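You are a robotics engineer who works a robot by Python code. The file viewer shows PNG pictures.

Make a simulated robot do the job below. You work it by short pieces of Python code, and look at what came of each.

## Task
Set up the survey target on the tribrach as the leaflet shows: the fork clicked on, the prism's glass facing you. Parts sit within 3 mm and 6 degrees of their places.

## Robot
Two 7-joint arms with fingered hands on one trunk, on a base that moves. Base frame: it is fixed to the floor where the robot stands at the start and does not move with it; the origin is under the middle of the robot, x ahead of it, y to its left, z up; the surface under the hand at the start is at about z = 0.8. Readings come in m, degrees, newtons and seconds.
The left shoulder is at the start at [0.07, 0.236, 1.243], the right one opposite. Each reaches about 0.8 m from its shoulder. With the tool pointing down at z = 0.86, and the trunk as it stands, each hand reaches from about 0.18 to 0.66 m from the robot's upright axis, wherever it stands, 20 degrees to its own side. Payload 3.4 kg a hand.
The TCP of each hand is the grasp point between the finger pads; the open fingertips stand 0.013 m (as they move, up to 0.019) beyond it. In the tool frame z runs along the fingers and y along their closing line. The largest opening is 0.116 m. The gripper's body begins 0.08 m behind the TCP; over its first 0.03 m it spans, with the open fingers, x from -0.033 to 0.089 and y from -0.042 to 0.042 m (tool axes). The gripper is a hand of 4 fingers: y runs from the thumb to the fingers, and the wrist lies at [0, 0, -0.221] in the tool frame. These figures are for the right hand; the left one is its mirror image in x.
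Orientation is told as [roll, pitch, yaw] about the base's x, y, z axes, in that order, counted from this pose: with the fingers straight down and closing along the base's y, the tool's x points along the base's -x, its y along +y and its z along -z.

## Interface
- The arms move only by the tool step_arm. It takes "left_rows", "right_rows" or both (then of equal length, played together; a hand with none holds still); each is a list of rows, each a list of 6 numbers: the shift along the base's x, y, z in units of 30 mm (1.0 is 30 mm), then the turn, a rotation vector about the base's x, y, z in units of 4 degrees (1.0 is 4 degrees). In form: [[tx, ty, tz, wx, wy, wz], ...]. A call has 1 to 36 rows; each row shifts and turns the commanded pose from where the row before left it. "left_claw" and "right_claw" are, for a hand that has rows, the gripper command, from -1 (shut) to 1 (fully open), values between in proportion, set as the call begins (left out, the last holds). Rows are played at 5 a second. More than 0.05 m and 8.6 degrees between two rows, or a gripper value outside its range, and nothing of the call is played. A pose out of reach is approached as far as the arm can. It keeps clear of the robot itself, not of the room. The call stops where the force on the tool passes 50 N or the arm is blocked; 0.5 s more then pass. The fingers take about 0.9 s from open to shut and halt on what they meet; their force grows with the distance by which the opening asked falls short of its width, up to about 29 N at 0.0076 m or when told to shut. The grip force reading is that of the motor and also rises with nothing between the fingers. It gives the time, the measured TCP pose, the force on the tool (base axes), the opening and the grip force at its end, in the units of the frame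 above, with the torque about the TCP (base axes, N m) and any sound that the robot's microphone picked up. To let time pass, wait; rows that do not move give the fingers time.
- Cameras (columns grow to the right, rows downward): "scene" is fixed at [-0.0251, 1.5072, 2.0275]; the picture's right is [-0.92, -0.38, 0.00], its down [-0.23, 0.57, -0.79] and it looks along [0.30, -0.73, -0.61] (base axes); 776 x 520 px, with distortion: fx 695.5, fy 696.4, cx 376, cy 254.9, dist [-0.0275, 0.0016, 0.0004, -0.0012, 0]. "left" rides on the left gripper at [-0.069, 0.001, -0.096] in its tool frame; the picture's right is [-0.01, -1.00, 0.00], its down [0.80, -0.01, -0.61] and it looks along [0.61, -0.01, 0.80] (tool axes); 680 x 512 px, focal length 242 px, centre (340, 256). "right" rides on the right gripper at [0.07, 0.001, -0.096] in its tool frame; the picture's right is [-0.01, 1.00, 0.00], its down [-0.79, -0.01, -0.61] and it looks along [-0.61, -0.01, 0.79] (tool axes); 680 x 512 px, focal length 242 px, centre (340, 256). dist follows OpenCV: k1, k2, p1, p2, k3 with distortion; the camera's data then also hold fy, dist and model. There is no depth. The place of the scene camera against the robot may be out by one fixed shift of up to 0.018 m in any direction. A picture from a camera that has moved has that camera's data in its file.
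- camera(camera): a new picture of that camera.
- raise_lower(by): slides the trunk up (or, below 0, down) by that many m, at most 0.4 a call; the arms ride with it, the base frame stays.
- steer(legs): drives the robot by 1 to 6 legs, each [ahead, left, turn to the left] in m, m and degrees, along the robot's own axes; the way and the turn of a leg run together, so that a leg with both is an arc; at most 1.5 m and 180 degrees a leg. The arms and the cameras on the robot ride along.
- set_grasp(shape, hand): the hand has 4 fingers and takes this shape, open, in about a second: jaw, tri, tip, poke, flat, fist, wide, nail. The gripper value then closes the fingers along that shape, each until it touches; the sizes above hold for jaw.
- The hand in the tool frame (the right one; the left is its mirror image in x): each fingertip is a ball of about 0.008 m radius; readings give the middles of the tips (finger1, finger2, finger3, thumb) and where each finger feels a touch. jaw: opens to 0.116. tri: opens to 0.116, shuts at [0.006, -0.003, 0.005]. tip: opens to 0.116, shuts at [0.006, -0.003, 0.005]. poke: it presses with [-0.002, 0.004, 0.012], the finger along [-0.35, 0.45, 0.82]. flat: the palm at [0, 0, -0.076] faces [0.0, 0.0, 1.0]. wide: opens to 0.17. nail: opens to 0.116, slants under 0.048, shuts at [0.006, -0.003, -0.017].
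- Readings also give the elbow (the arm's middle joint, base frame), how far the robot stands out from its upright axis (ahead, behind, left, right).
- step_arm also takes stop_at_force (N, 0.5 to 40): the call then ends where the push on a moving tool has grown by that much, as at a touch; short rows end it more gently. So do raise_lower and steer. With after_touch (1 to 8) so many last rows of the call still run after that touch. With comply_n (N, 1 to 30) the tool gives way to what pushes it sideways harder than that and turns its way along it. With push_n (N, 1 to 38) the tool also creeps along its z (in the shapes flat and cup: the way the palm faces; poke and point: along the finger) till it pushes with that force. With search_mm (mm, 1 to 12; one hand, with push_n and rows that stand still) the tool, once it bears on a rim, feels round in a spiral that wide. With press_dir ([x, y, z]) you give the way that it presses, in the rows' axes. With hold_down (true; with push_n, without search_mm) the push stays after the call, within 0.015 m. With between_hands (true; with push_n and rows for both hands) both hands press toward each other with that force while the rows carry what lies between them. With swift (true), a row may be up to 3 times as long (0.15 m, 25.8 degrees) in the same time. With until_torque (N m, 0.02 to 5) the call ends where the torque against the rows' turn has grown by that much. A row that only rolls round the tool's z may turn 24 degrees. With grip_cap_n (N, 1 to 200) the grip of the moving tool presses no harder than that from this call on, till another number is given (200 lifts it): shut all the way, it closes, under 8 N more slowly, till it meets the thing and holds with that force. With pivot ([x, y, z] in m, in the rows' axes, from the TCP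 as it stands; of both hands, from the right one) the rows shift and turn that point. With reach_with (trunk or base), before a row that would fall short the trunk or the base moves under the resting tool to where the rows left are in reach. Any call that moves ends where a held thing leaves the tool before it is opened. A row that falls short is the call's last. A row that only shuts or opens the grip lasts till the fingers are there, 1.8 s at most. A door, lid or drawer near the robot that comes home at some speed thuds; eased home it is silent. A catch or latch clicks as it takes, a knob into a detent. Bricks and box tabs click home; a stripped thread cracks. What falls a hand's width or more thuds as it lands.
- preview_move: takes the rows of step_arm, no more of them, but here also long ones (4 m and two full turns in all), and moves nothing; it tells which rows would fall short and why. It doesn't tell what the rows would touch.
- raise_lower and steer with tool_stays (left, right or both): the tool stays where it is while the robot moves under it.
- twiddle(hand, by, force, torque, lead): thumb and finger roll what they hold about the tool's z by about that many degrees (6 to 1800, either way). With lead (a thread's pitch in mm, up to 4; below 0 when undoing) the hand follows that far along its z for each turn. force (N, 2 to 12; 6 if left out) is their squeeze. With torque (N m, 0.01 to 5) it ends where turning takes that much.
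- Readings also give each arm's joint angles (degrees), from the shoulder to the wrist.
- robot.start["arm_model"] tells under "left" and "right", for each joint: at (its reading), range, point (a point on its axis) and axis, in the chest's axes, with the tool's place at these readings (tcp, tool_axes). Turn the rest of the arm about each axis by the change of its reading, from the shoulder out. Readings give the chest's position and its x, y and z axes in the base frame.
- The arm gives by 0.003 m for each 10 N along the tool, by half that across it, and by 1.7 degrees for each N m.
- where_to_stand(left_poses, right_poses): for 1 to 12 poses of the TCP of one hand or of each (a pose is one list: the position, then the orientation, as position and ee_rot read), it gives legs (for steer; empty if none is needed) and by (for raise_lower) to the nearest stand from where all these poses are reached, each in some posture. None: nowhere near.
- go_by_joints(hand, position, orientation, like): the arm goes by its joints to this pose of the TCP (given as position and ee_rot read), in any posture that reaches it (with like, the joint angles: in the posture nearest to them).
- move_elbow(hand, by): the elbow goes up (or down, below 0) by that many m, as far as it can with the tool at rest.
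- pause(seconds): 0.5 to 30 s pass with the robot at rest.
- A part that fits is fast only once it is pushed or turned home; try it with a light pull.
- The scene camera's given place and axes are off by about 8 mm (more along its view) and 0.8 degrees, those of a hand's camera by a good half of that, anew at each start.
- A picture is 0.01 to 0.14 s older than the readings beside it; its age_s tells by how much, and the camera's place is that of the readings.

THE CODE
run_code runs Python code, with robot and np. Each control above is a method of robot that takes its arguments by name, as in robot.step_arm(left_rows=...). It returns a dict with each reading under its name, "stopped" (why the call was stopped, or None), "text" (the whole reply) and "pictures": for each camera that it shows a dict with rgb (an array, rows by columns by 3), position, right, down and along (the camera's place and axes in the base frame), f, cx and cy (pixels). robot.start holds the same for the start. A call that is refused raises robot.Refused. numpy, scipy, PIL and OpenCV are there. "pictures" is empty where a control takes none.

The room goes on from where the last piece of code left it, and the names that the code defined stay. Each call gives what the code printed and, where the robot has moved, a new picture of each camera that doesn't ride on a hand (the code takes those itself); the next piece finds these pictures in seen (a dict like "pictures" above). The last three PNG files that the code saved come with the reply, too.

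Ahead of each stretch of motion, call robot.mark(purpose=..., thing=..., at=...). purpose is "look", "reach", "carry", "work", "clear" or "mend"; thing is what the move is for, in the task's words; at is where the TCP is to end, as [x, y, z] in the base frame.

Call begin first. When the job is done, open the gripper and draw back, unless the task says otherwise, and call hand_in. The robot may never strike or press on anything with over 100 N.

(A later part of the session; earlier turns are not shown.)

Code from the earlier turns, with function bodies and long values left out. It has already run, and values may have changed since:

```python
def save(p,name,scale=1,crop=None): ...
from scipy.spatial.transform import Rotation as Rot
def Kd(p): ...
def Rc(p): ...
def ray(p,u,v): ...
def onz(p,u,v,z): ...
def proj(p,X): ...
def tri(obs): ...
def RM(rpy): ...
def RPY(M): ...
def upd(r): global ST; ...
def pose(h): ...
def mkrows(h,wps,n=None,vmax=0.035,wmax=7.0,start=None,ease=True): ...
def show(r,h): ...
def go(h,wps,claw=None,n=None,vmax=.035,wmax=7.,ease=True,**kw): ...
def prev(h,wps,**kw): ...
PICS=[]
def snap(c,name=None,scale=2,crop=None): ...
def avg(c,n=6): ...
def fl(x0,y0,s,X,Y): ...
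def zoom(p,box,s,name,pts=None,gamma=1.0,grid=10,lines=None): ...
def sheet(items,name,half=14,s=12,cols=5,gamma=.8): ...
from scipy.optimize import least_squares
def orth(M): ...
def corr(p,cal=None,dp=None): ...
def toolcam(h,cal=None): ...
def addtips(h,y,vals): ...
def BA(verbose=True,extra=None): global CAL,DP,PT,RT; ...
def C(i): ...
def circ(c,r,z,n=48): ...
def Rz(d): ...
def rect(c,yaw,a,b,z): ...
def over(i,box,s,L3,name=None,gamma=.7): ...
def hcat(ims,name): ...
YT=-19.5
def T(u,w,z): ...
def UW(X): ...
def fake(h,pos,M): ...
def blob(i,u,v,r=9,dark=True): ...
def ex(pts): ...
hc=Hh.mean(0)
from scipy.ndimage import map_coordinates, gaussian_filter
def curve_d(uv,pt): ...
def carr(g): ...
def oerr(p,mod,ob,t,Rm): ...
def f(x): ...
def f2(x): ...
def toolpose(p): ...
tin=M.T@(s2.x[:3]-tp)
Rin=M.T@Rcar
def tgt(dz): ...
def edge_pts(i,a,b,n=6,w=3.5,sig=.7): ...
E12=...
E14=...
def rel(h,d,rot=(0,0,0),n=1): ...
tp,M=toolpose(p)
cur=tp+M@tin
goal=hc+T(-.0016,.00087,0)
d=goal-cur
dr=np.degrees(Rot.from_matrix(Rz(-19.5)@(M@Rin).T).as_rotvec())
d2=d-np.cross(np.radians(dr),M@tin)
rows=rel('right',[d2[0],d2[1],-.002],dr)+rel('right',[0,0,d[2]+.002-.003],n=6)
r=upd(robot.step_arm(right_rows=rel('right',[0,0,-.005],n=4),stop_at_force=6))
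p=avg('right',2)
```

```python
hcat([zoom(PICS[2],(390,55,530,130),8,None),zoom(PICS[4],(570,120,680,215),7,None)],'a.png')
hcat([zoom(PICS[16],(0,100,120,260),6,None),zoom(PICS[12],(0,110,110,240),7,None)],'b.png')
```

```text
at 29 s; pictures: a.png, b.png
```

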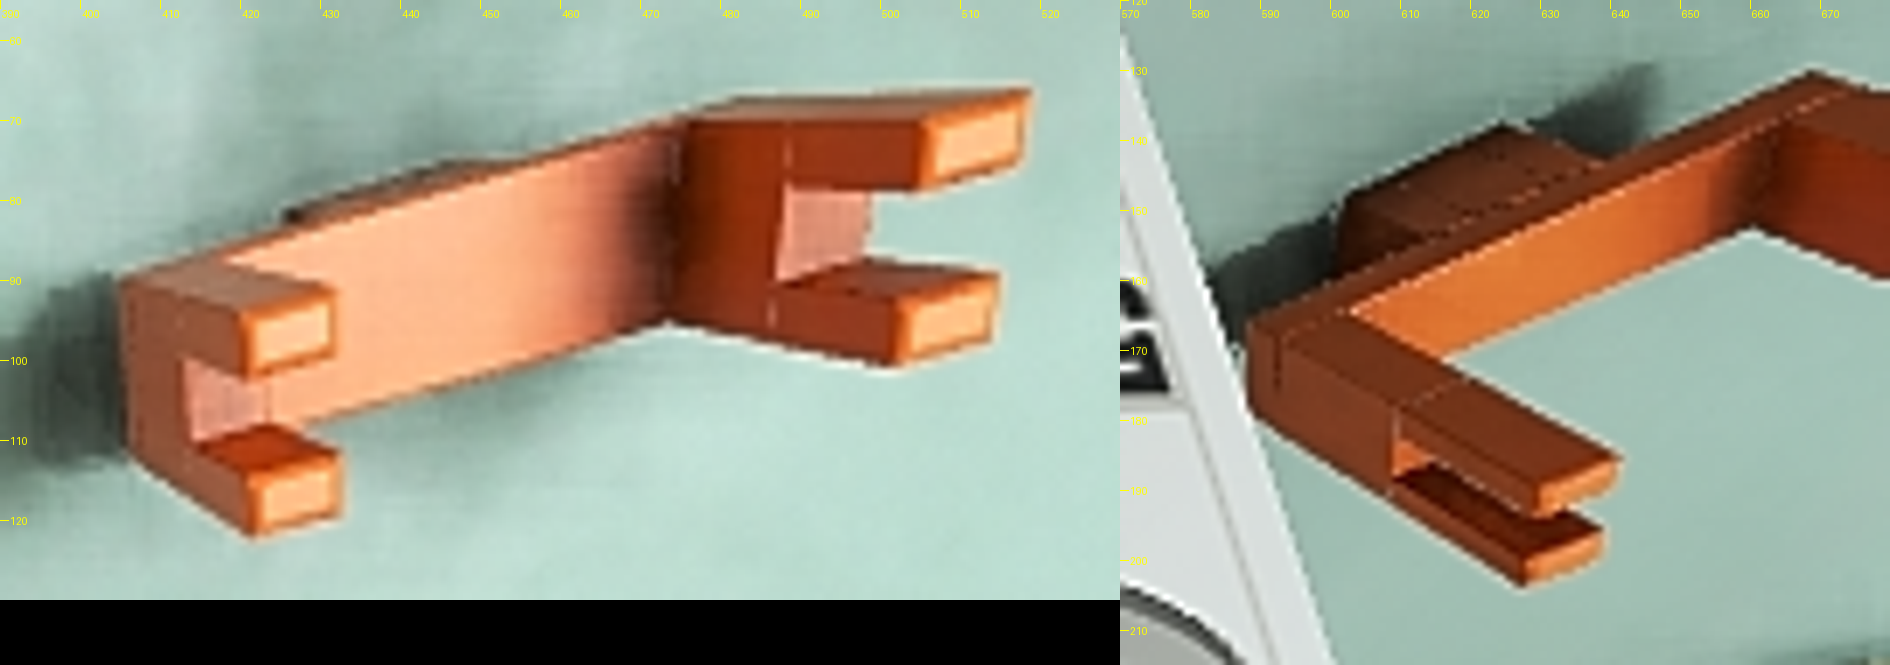

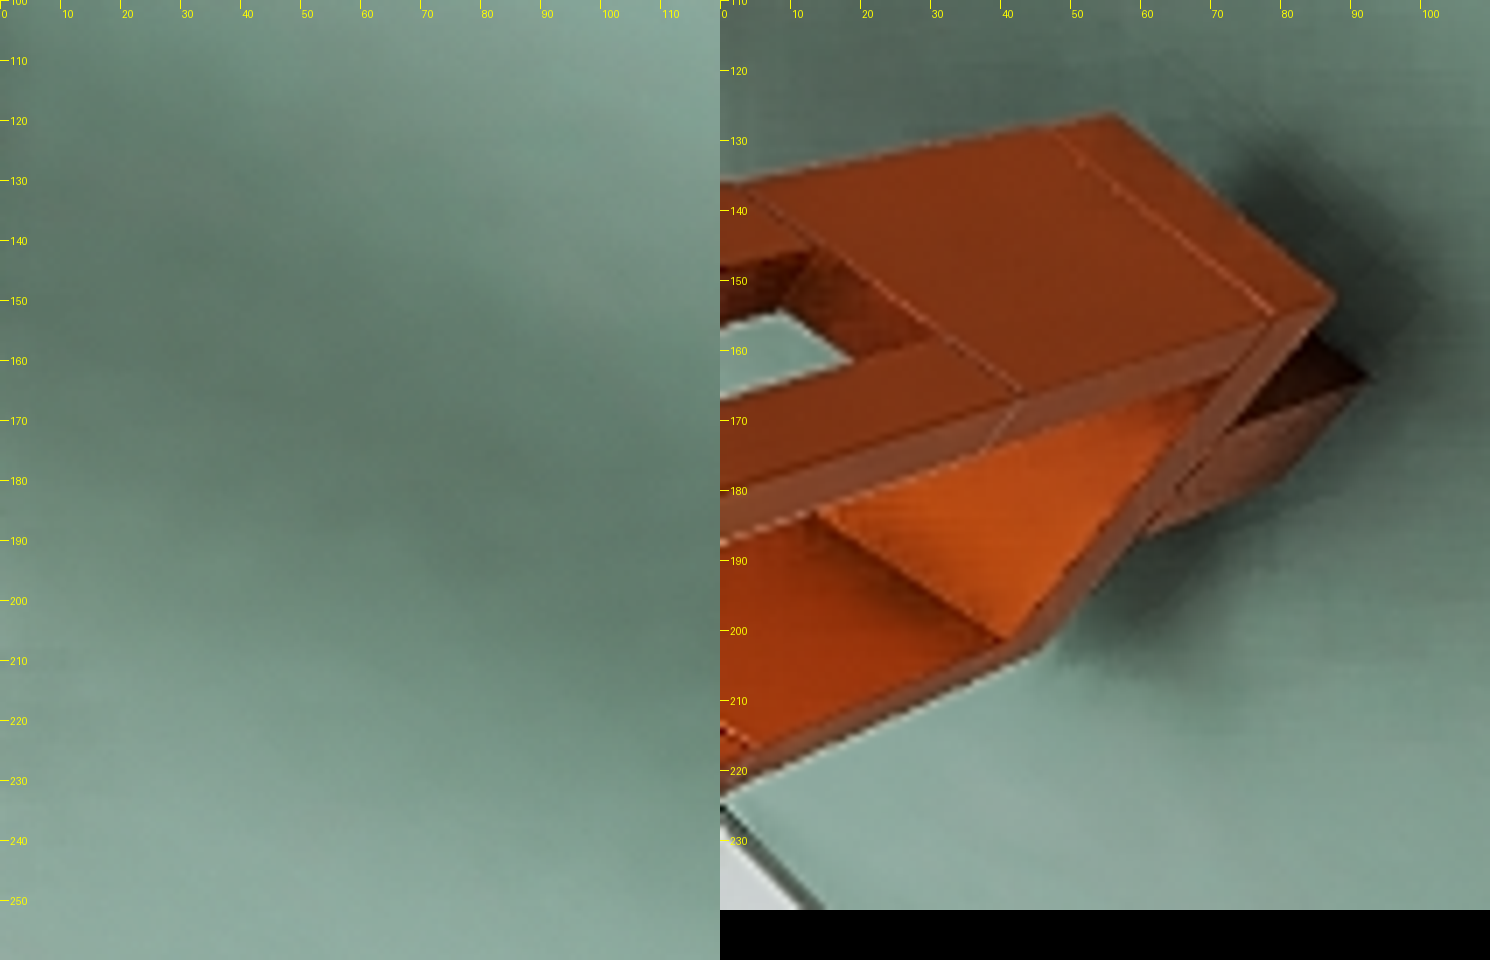

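```python
def z2uv(x0,y0,s,X0=0): return lambda X,Y:(x0+(X-X0)/s,y0+Y/s)
a2=z2uv(390,55,8);a4=z2uv(570,120,7,1120);a12=z2uv(0,110,7,720)
FO=[(2,'-D,-Wo,z1',a2(122,283)),(2,'D,-Wo,z1',a2(128,457)),(2,'-D,-Wo,z4',a2(243,312)),(2,'-D,-Wi,z4',a2(335,287)),(2,'D,-Wo,z4',a2(252,538)),(2,'D,-Wi,z4',a2(343,516)),
(2,'-S,-Wo,z3',a2(183,358)),(2,'S,-Wo,z3',a2(188,443)),(2,'-D,Wi,z2',a2(682,122)),(2,'D,Wi,z2',a2(668,322)),(2,'-S,Wi,z3',a2(785,188)),(2,'S,Wi,z3',a2(777,288)),(2,'-D,Wi,z4',a2(922,120)),(2,'-D,Wo,z4',a2(1032,89)),(2,'D,Wi,z4',a2(895,368)),(2,'D,Wo,z4',a2(996,340)),
(4,'-D,-Wo,z1',a4(1247,324)),(4,'D,-Wo,z1',a4(1247,410)),(4,'-D,-Wo,z2',a4(1280,340)),(4,'-D,-Wi,z2',a4(1348,313)),(4,'-D,Wo,z1',a4(1812,70)),(4,'D,Wi,z2',a4(1752,230)),(4,'-D,-Wi,z4',a4(1622,457)),(4,'D,-Wo,z4',a4(1522,588)),(4,'-Bx,B,0',a4(1503,123)),(4,'-Bx,-B,0',a4(1340,200)),
(12,'-D,Wo,z1',a12(1115,112)),(12,'D,Wo,z1',a12(1337,297)),(12,'-D,Wo,z2',a12(1055,128)),(12,'D,Wo,z2',a12(1278,318)),(12,'D,Wo,z3',a12(1025,395)),(12,'-S,Wo,z3',a12(815,248)),(12,'S,Wo,z3',a12(935,335)),(12,'Bx,B,0',a12(1372,376)),(12,'D,-Wi,z2',a12(1008,640)),(12,'-D,-Wi,z2',a12(812,512))]
FN=['D','Wo','Wi','S','z1','z2','z3','z4','B','Bx']
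def ff(x):
    g=dict(zip(FN,x[4:14]));e=[]
    off={2:x[14:17],4:x[17:20],12:x[20:23]}
    for i,sx,uv in FO: e+=list(proj(C(i),Rz(x[3])@np.array(eval(sx,g))+x[:3]+off[i])[0]-uv)
    return np.r_[e,x[14:]/.001]
s=least_squares(ff,[.503,0,.802,13,.013,.046,.034,.005,.022,.03,.066,.098,.016,.013]+[0]*9,x_scale=[.001]*3+[1]+[.001]*19,loss='soft_l1')
FG=dict(zip(FN,s.x[4:14]));FP=s.x[:4];print(FP,{k:round(v*1000,1) for k,v in FG.items()},s.x[14:],np.round(s.fun,1))
def forkL(g=None):
    g=g or FG;D,Wo,Wi,S,z1,z2,z3,z4,B,Bx=[g[k] for k in FN];L=[]
    for x in (-D,D):
        L.append(np.array([[x,y,z] for y,z in [(-Wo,z1),(-Wo,z4),(-Wi,z4),(-Wi,z2),(Wi,z2),(Wi,z4),(Wo,z4),(Wo,z1),(-Wo,z1)]]))
        L.append(np.array([[np.sign(x)*Bx,y,z] for y,z in [(-B,z1),(-B,0),(B,0),(B,z1)]]))
    for y in (-Wo,-Wi,Wi,Wo):
        zb=z1 if abs(y)==Wo else z2
        L.append(np.array([[x,y,z] for x,z in [(-D,zb),(-D,z4),(-S,z4),(-S,z3),(S,z3),(S,z4),(D,z4),(D,zb),(-D,zb)]]))
    for y in (-B,B): L.append(np.array([[-Bx,y,0],[Bx,y,0]]))
    return L
LF=[l@Rz(FP[3]).T+FP[:3] for l in forkL()]
hcat([over(2,(390,55,530,130),6,LF),over(9,(140,225,260,325),6,LF)],'a.png')
```

```text
[ 0.5044 -0.0041  0.801  13.5994] {'D': np.float64(12.6), 'Wo': np.float64(45.9), 'Wi': np.float64(34.0), 'S': np.float64(5.4), 'z1': np.float64(24.7), 'z2': np.float64(33.5), 'z3': np.float64(66.8), 'z4': np.float64(98.9), 'B': np.float64(14.1), 'Bx': np.float64(12.5)} [-0.0004 -0.0001  0.      0.0004 -0.0001  0.0001 -0.      0.0002 -0.0001] [-0.6 -0.6  0.3  0.2 -0.1  0.9  0.5  0.6 -0.1  0.1 -0.1 -0.3  0.2  0.1
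  0.2  0.2 -0.  -0.2 -0.1 -0.2  0.2 -0.1  0.  -0.9  0.3  0.4 -0.   0.4
 -0.3 -0.4 -0.4 -0.3  0.1 -0.1 -0.3  0.3 -0.4  0.1 -0.3 -0.4  0.4 -0.1
 -0.  -0.5 -0.1  0.3  0.1 -0.   0.1 -0.   0.1 -0.3  0.1  0.3  0.1 -0.3
 -1.2 -0.   0.2 -0.6 -0.8  0.4  0.5  0.6  0.9  0.9 -0.  -0.2  1.  -0.
 -2.5 -2.5 -0.4 -0.1  0.   0.4 -0.1  0.1 -0.   0.2 -0.1]
at 29 s; pictures: a.png
```

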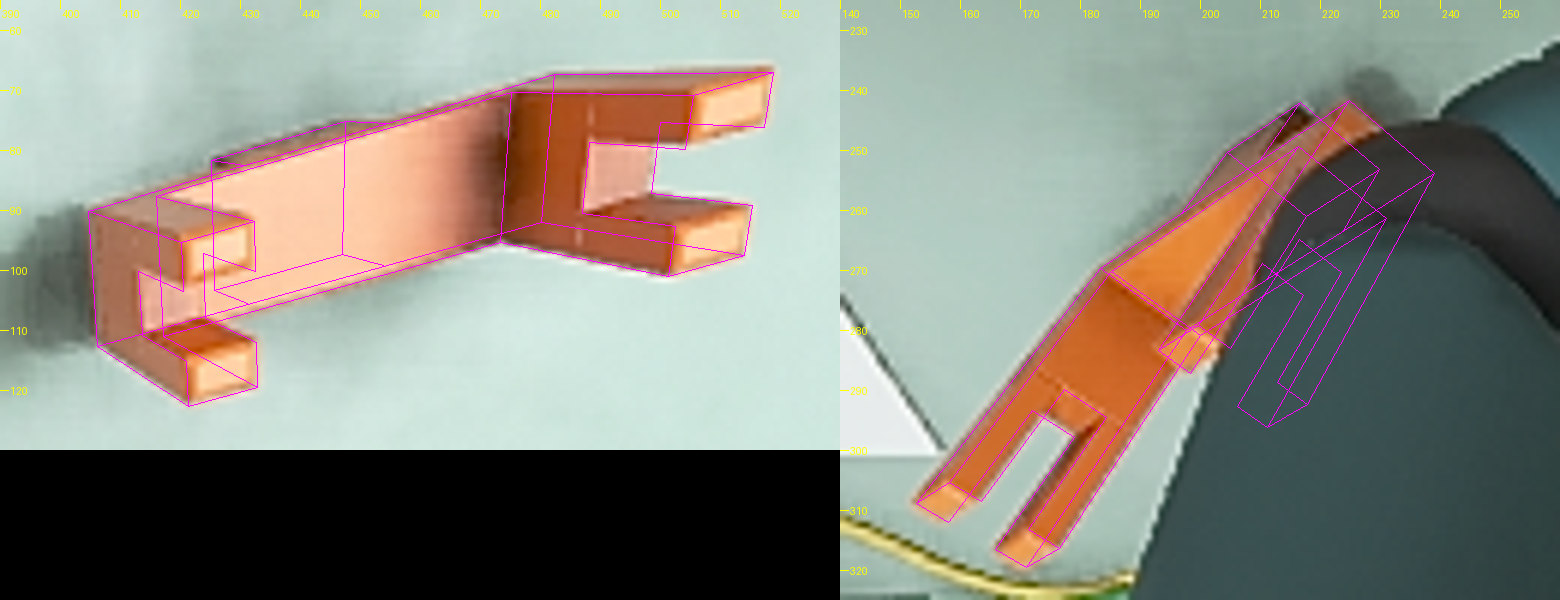

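```python
p0,M0=pose('right')
robot.mark(purpose='clear',thing='carrier',at=[float(p0[0]),float(p0[1]),0.955])
rows=[[0]*6]*2+mkrows('right',[(p0+[0,0,.062],[0,0,-20])],vmax=.025)
r=upd(robot.step_arm(right_rows=rows,right_claw=0.05));show(r,'right')
p=avg('right',3);save(p,'a.png',2)
fy=FP[3]+90
w=[([0.575,0.21,0.975],[0,0,25]),([FP[0],FP[1],0.935],[0,0,fy])]
prev('right',w,wmax=7.8)
```

```text
t 31.9 stopped None
  position [0.6104, 0.324, 0.9515]
  ee_rot [-0.1, 0.0, -19.7]
  wrist_force [0.8, 0.0, -0.2]
  torque [0.01, 0.01, 0.02]
  opening 0.0619
  gripper_force 0.1
  joint angles [80.0, 12.3, -88.4, 75.2, -99.5, 86.9, 153.4]
  elbow [0.3681, 0.138, 1.1946]
  * right joints allow a turn about the tool's z of [20.0, -320.0]
pic 17 right
19 every row is in reach
right fingertips at the last pose, as now bent (base frame): [[0.47, -0.03, 0.93], [0.461, 0.007, 0.93], [0.536, 0.025, 0.93], [0.546, -0.011, 0.93]]
at 32 s; pictures: scene, a.png
```

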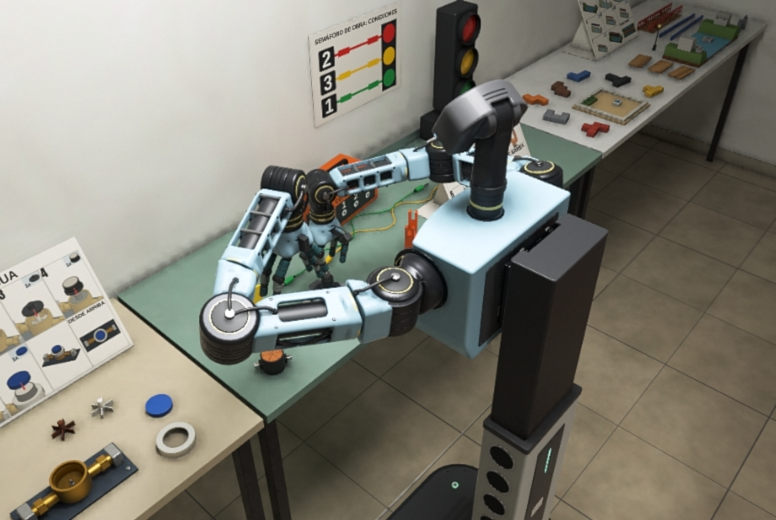

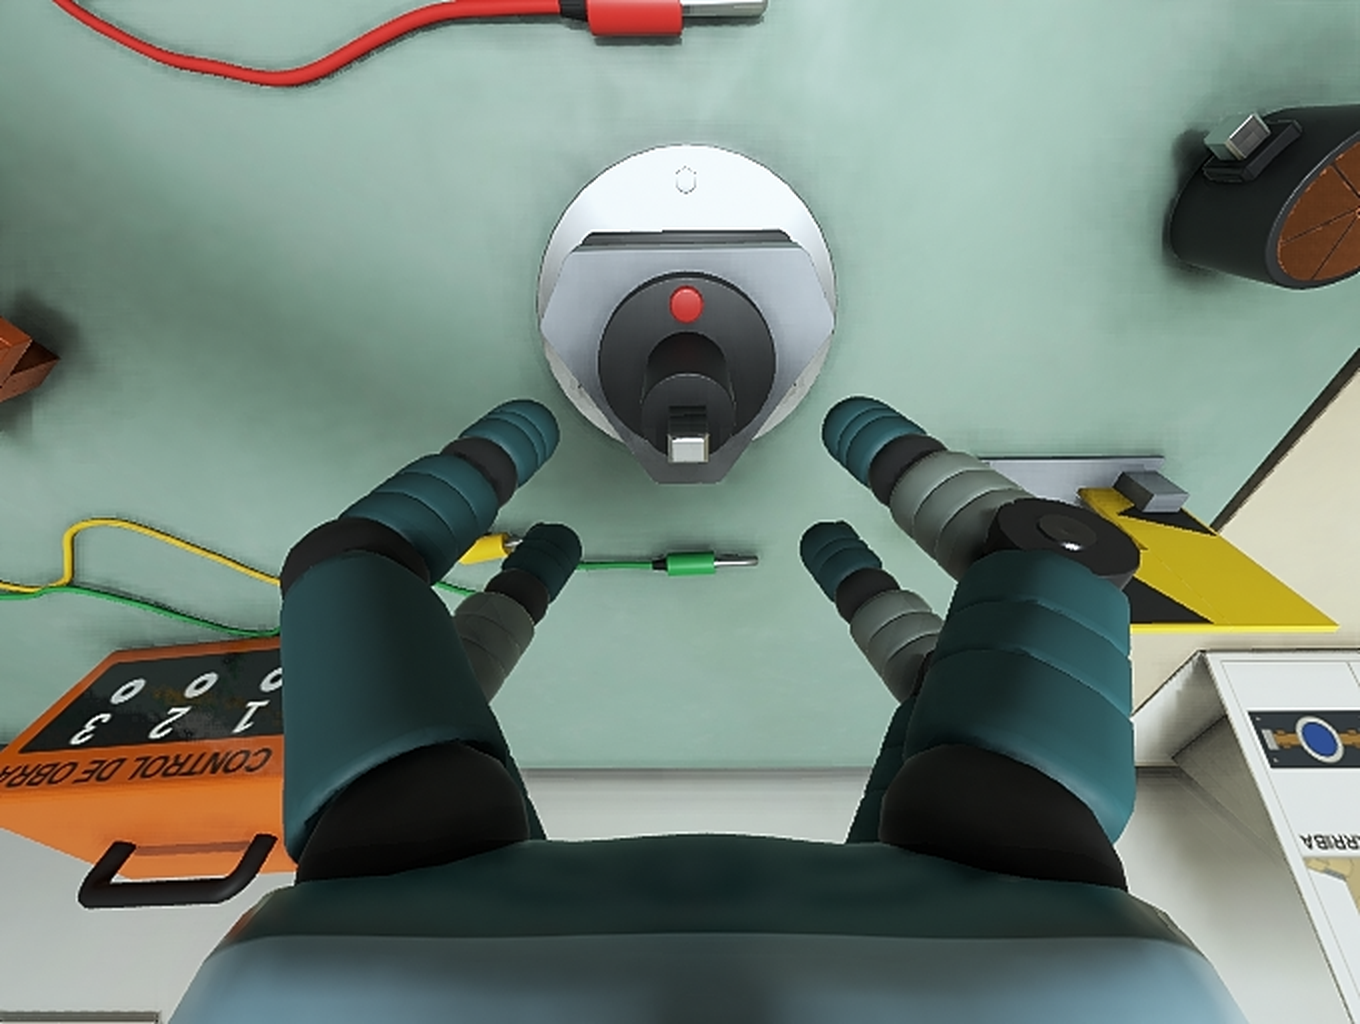

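```python
w=[([0.57,0.20,0.96],[0,0,28]),([FP[0],FP[1],0.93],[0,0,fy])]
robot.mark(purpose='reach',thing='fork',at=[float(FP[0]),float(FP[1]),0.834])
r=go('right',w,wmax=7.8)
p=avg('right',3);save(p,'a.png',2)
over(len(PICS)-1,(270,90,420,340),5,LF,'b.png')
```

```text
t 36.8 stopped None
  position [0.5039, -0.0043, 0.9306]
  ee_rot [-0.1, 0.1, 103.2]
  wrist_force [-0.2, 0.8, -0.3]
  torque [0.02, -0.01, 0.0]
  opening 0.0619
  gripper_force 0.1
  joint angles [78.0, 59.6, -89.3, 85.0, -95.4, 79.6, -6.8]
  elbow [0.199, -0.0057, 1.2072]
  * right joints allow a turn about the tool's z of [180.0, -160.0]
pic 18 right
at 37 s; pictures: scene, a.png, b.png
```

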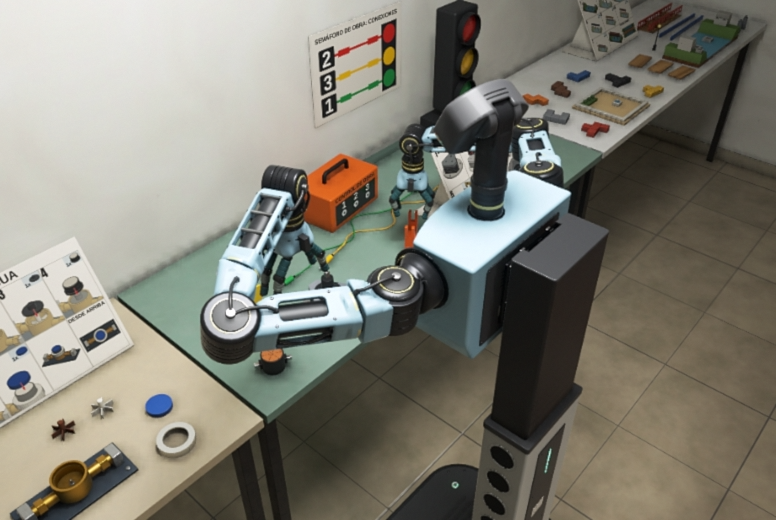

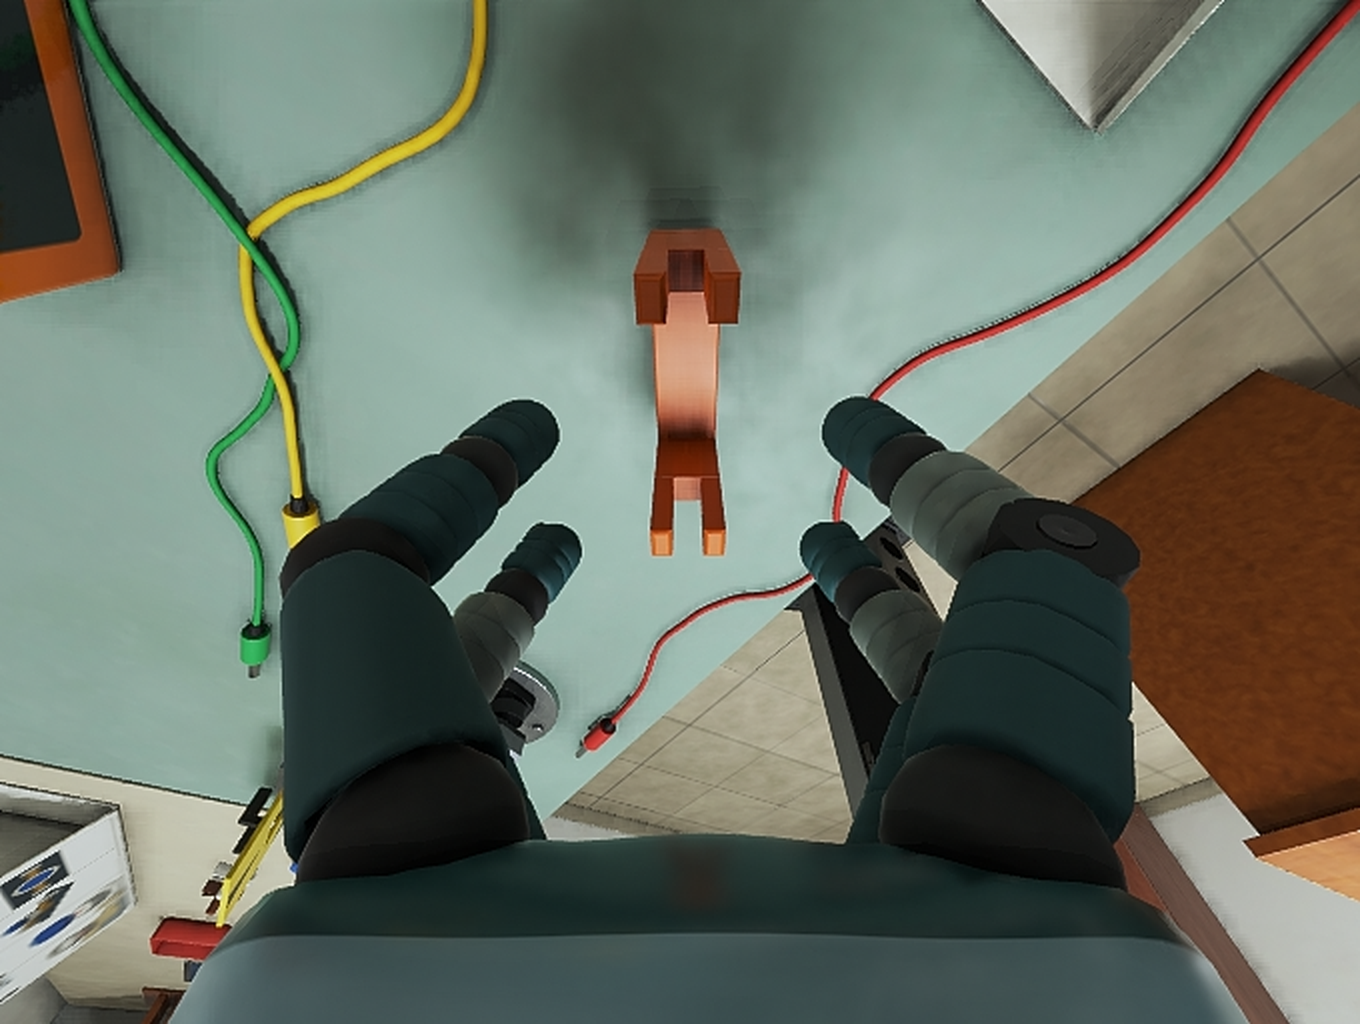

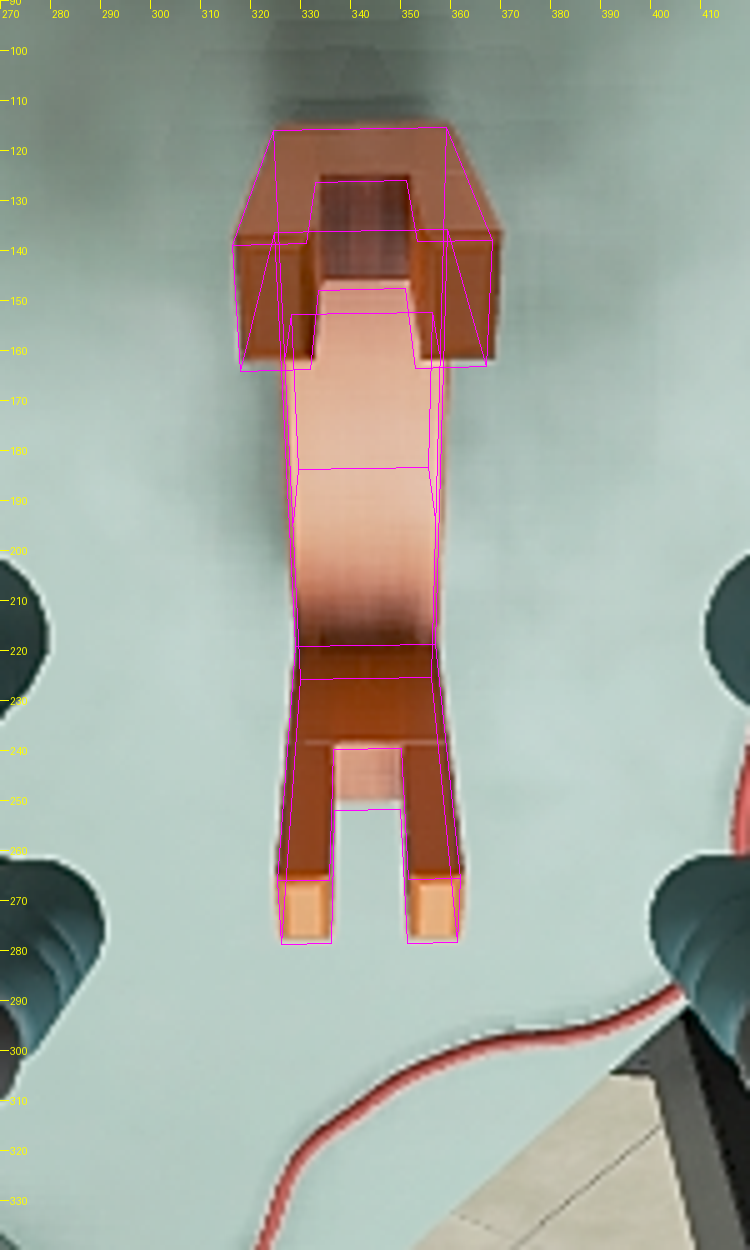

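```python
gp=np.array([FP[0],FP[1],0.834])+Rz(FP[3])@np.array([-.0004,-.0008,0])
r=go('right',[(gp,[0,0,fy])],vmax=.02,claw=-0.15)
p=avg('right',2)
over(len(PICS)-1,(240,130,460,460),3,LF,'a.png')
r=upd(robot.step_arm(right_rows=[[0]*6]*3,right_claw=-1,grip_cap_n=26)); show(r,'right'); print(r['right_fingertips'])
p=avg('right',2); save(p,'b.png',2)
```

```text
t 38.7 stopped None
  position [0.5043, -0.0023, 0.8338]
  ee_rot [0.0, 0.0, 103.8]
  wrist_force [0.8, -0.4, 0.7]
  torque [0.01, 0.02, -0.01]
  opening 0.0493
  gripper_force 0.0
  joint angles [69.0, 52.9, -93.2, 74.3, -97.3, 67.3, -9.9]
  elbow [0.2212, 0.0074, 1.1758]
  * right joints allow a turn about the tool's z of [180.0, -160.0]
pic 19 right
t 40.6 stopped None
  position [0.504, -0.0022, 0.8336]
  ee_rot [-0.1, 0.0, 103.8]
  wrist_force [-0.4, 0.6, -0.1]
  torque [0.01, -0.02, 0.01]
  opening 0.0227
  gripper_force 25.9
  joint angles [69.0, 53.0, -93.2, 74.5, -97.4, 67.2, -9.8]
  elbow [0.2189, 0.0078, 1.1749]
  * left_mean force [-0.04, 0.03, -0.19]
  * right_mean force [0.1, 0.02, 0.09]
  * right_touch [[0.0189, 0.0147, 0.0041], [-0.0173, 0.014, 0.0037], [-0.0186, -0.0117, 0.0039], [0.0193, -0.013, 0.0041]]
  * right joints allow a turn about the tool's z of [180.0, -160.0]
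[[0.0193, 0.019, 0.0038], [-0.0186, 0.0181, 0.0048], [-0.0188, -0.017, 0.0037], [0.0187, -0.0157, 0.0032]]
pic 20 right
at 41 s; pictures: scene, a.png, b.png
```

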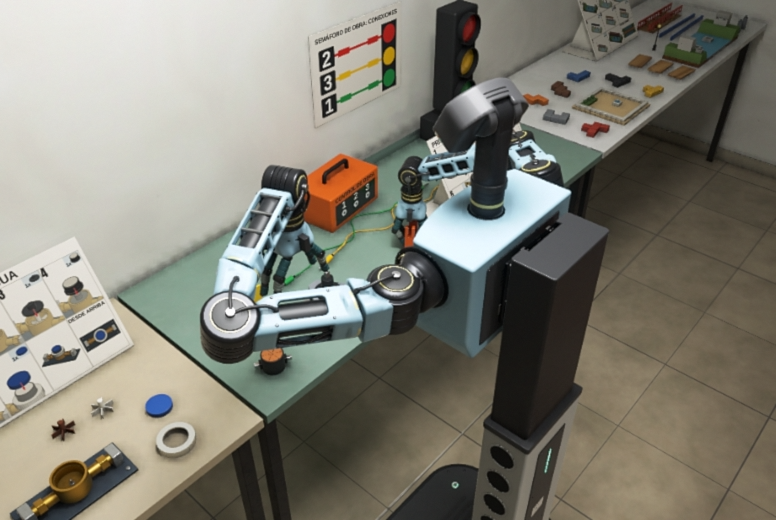

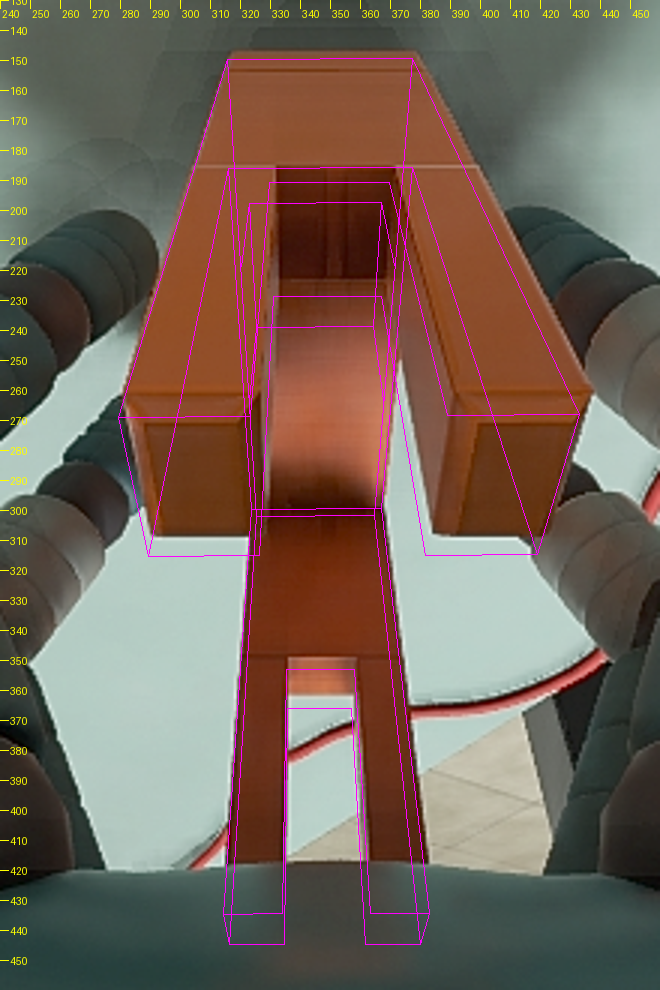

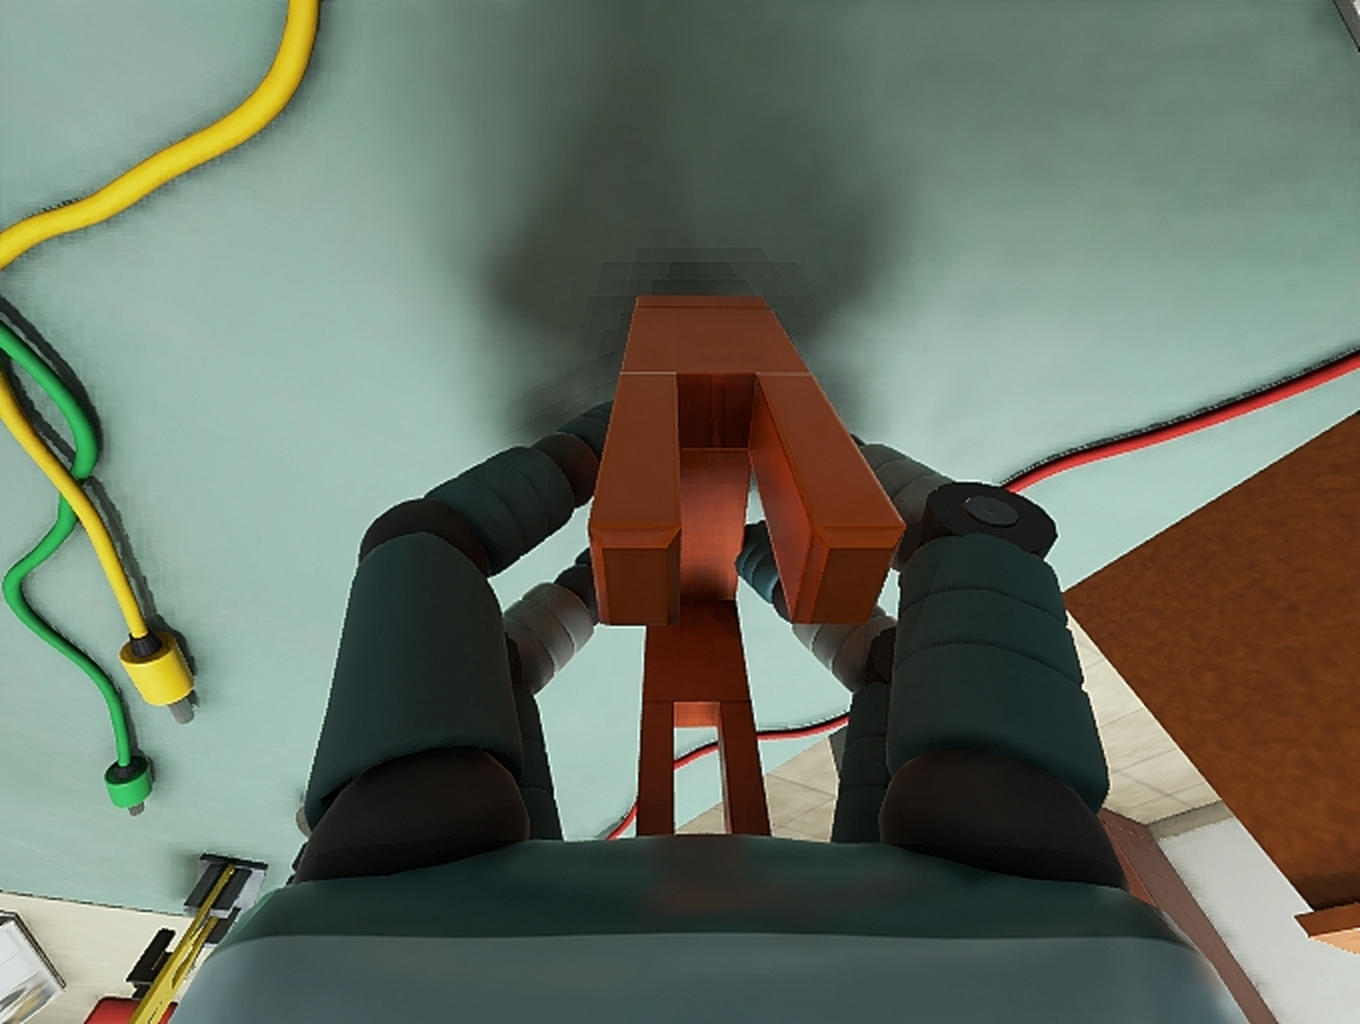

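```python
p0,M0=pose('right')
sp=hc+T(-.0008,.0004,0)
w=[(p0+[0.002,0.004,.05],[0,0,fy]),([0.545,0.14,0.965],[0,0,88]),([sp[0],sp[1],0.975],[0,0,70.5])]
r=prev('right',w)
robot.mark(purpose='carry',thing='fork',at=[float(sp[0]),float(sp[1]),0.975])
r=go('right',w,vmax=.032)
p=avg('right',3);save(p,'a.png',2)
zoom(p,(240,100,470,430),4,'b.png',gamma=.7)
```

```text
15 every row is in reach
right fingertips at the last pose, as now bent (base frame): [[0.585, 0.312, 0.971], [0.599, 0.348, 0.971], [0.632, 0.336, 0.971], [0.618, 0.301, 0.972]]
t 45.0 stopped None
  position [0.6094, 0.3257, 0.9765]
  ee_rot [-0.1, -0.1, 70.8]
  wrist_force [0.3, -0.7, 0.1]
  torque [0.02, 0.01, 0.02]
  opening 0.0227
  gripper_force 26.2
  joint angles [83.6, 12.9, -89.0, 76.5, -96.1, 87.9, 63.4]
  elbow [0.369, 0.1357, 1.2143]
  * right_touch [[0.0193, 0.0136, 0.0041], [-0.0182, 0.0133, 0.0041], [-0.0197, -0.0133, 0.0042], [0.0191, -0.0121, 0.0029]]
  * right joints allow a turn about the tool's z of [110.0, -230.0]
pic 21 right
at 45 s; pictures: scene, a.png, b.png
```

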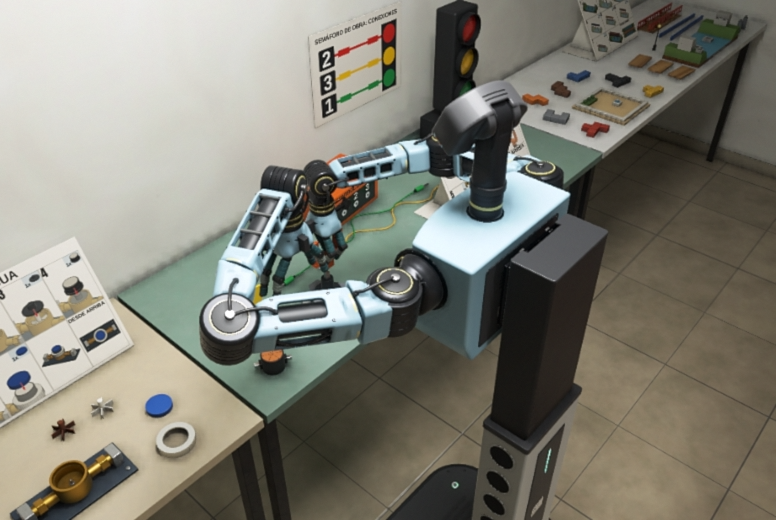

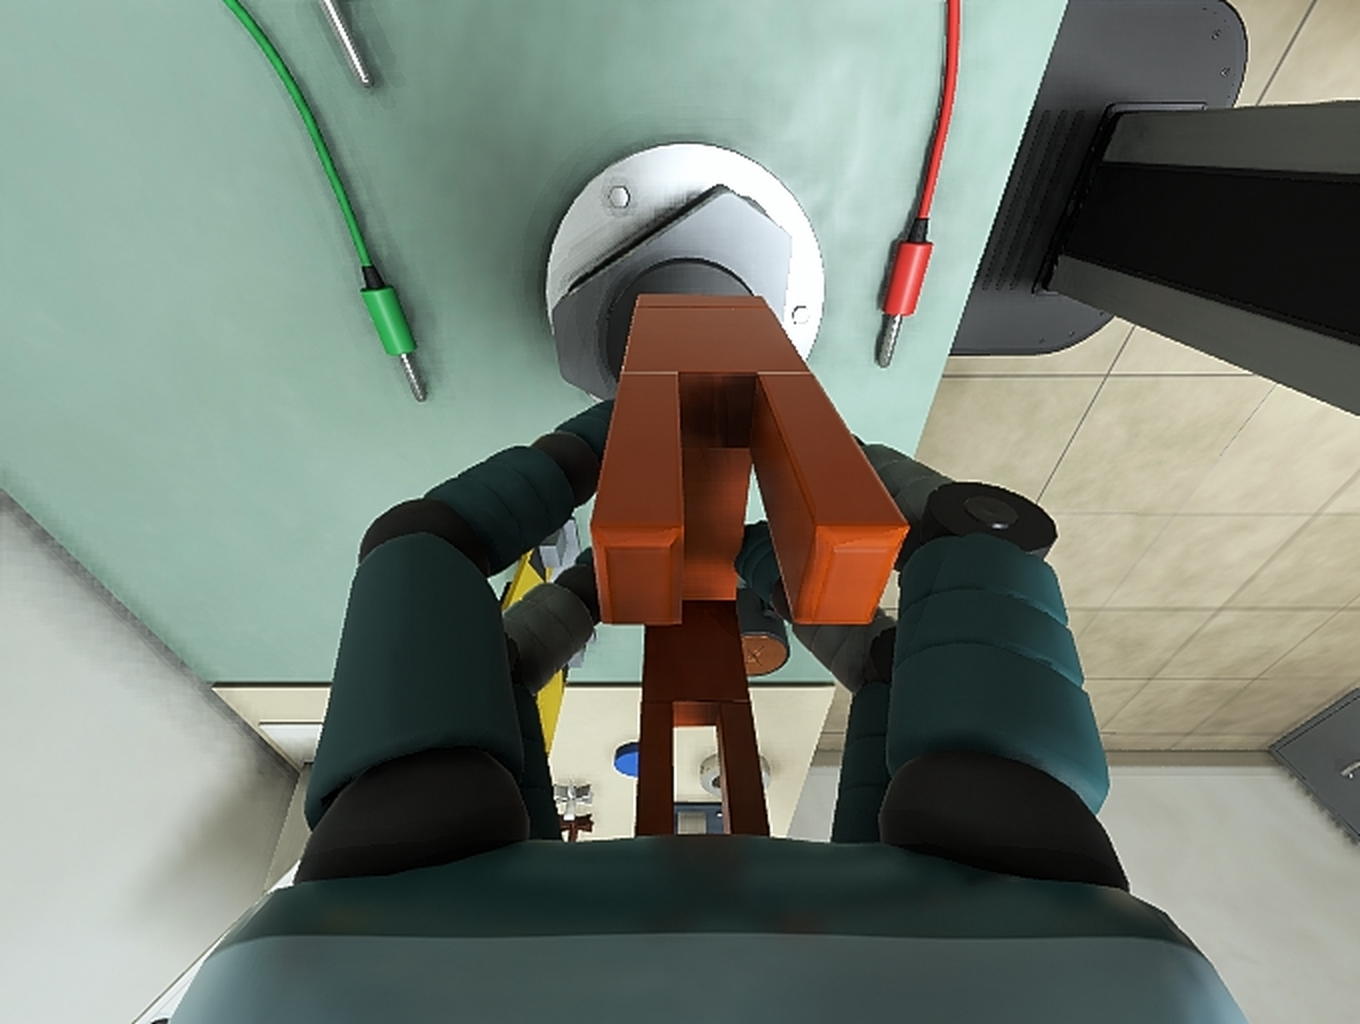

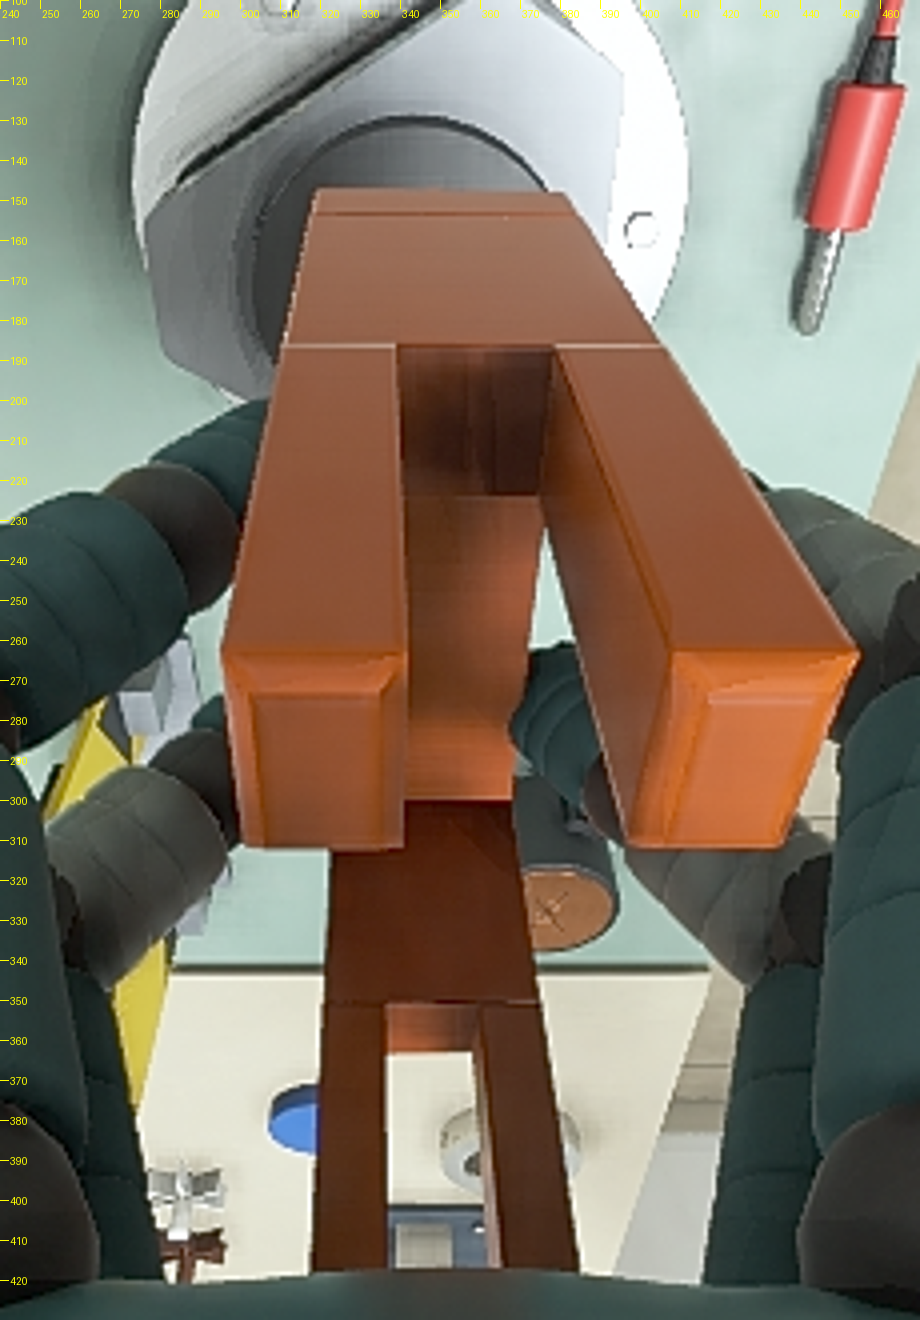

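```python
a21=z2uv(240,100,4);a19=z2uv(240,130,3);a18=z2uv(270,90,5)
def lab(i,a,d): return [(i,k,a(*v)) for k,v in d.items()]
F21=lab(21,a21,{'D,-Wo,z1':(316,189),'-D,-Wo,z1':(564,191),'D,-Wo,z2':(311,214),'-D,-Wo,z2':(575,214),'D,-Wo,z3':(282,346),'S,-Wo,z3':(397,346),'-S,-Wo,z3':(555,346),'-D,-Wo,z3':(666,346),'S,-Wi,z3':(403,496),'-S,-Wi,z3':(540,496),'D,-Wo,zc':(223,652),'S,-Wo,zc':(407,652),'-S,-Wo,zc':(672,651),'-D,-Wo,zc':(858,652),'-D,Wi,z2':(513,800),'D,Wi,z3':(325,1004),'-D,Wi,z3':(540,1002),'S,Wi,z3':(386,1005),'-S,Wi,z3':(481,1005),'S,Wo,z3':(387,1052),'-S,Wo,z3':(472,1052)})
F19=lab(19,a19,{'D,-Wo,z1':(232,51),'-D,-Wo,z1':(417,51),'D,-Wo,z2':(227,70),'-D,-Wo,z2':(425,70),'D,-Wo,z3':(192,166),'S,-Wo,z3':(276,166),'-S,-Wo,z3':(396,166),'-D,-Wo,z3':(478,166),'S,-Wi,z3':(279,279),'-S,-Wi,z3':(388,279),'D,-Wo,zc':(124,392),'S,-Wo,zc':(260,392),'-S,-Wo,zc':(455,391),'-D,-Wo,zc':(592,390),'D,Wi,z3':(244,656),'-D,Wi,z3':(407,655),'S,Wi,z3':(288,657),'-S,Wi,z3':(360,657),'S,Wo,z3':(288,694),'-S,Wo,z3':(356,694)})
F18=lab(18,a18,{'D,-Wo,z1':(276,124),'-D,-Wo,z1':(449,122),'S,-Wo,z3':(320,175),'-S,-Wo,z3':(410,174),'D,-Wo,zc':(235,236),'-D,-Wo,zc':(502,230),'D,Wi,z2':(296,645),'-D,Wi,z2':(436,643),'S,Wi,z3':(334,742),'-S,Wi,z3':(402,742),'S,Wo,z3':(334,800),'-S,Wo,z3':(402,800),'D,Wi,zc':(277,876),'-D,Wi,zc':(463,875)})
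FN2=FN+['zc'];ids=[2,4,12,18,19]
def E3(a): return Rot.from_euler('xyz',a,degrees=True).as_matrix()
def ff(x):
    g=dict(zip(FN2,x[4:15]));e=[]
    cp={i:corr(PICS[i],None,x[21+6*k:27+6*k]) for k,i in enumerate(ids)}
    for i,sx,uv in FO[:-1]+F18+F19: e+=list(proj(cp[i],Rz(x[3])@np.array(eval(sx,g))+x[:3])[0]-uv)
    for i,sx,uv in F21: e+=list(proj(C(i),E3(x[18:21])@np.array(eval(sx,g))+x[15:18])[0]-uv)
    return np.r_[np.array(e)/.5,x[21:]/np.tile([.0006]*3+[.003]*3,5)]
x0=np.r_[FP,[FG[k] for k in FN],.097,.61,.325,.943,0,0,-19.5,np.zeros(30)]
s=least_squares(ff,x0,x_scale=[.001]*3+[1]+[.001]*14+[1]*3+[.001]*30,loss='soft_l1')
FG=dict(zip(FN2,s.x[4:15]));print(s.x[:4],{k:round(float(v)*1000,1) for k,v in FG.items()});print(np.round(s.fun[-30-42:-30]/2,1));print('fork',s.x[15:21],UW(s.x[15:18]))
tp,M=toolpose(PICS[21]);Rf=E3(s.x[18:21]);tinF=M.T@(s.x[15:18]-tp);RinF=M.T@Rf
print(tinF,np.degrees(Rot.from_matrix(Rz(-YT)@Rf).as_rotvec()))
hcat([zoom(PICS[17],(262,110,425,250),6,None,gamma=.7),zoom(PICS[21],(262,65,425,205),5,None,gamma=.7)],'a.png')
```

```text
[ 0.504  -0.0049  0.8    13.4617] {'D': 12.9, 'Wo': 45.7, 'Wi': 34.1, 'S': 5.4, 'z1': 24.5, 'z2': 33.9, 'z3': 66.4, 'z4': 99.2, 'B': 14.1, 'Bx': 12.8, 'zc': 99.2}
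[-0.1 -0.2  0.8 -0.  -0.1 -0.1  2.   0.5  0.6 -0.4 -0.5 -0.2  0.1  0.
 -0.4  0.2 -2.4 -0.  -0.5  0.   0.1  0.1  0.2  0.   0.5  0.2 -0.9 -0.1
 -0.3 -1.  -0.2  0.2  0.6  0.1  0.4 -0.2 -0.3 -0.5  0.   0.9  0.4  0.7]
fork [  0.6092   0.3235   0.9423   0.2558  -1.2796 -20.4831] [0.4662 0.5083 0.9423]
[0.0021 0.0005 0.0326] [ 0.2448 -1.2817 -0.9802]
at 45 s; pictures: a.png
```

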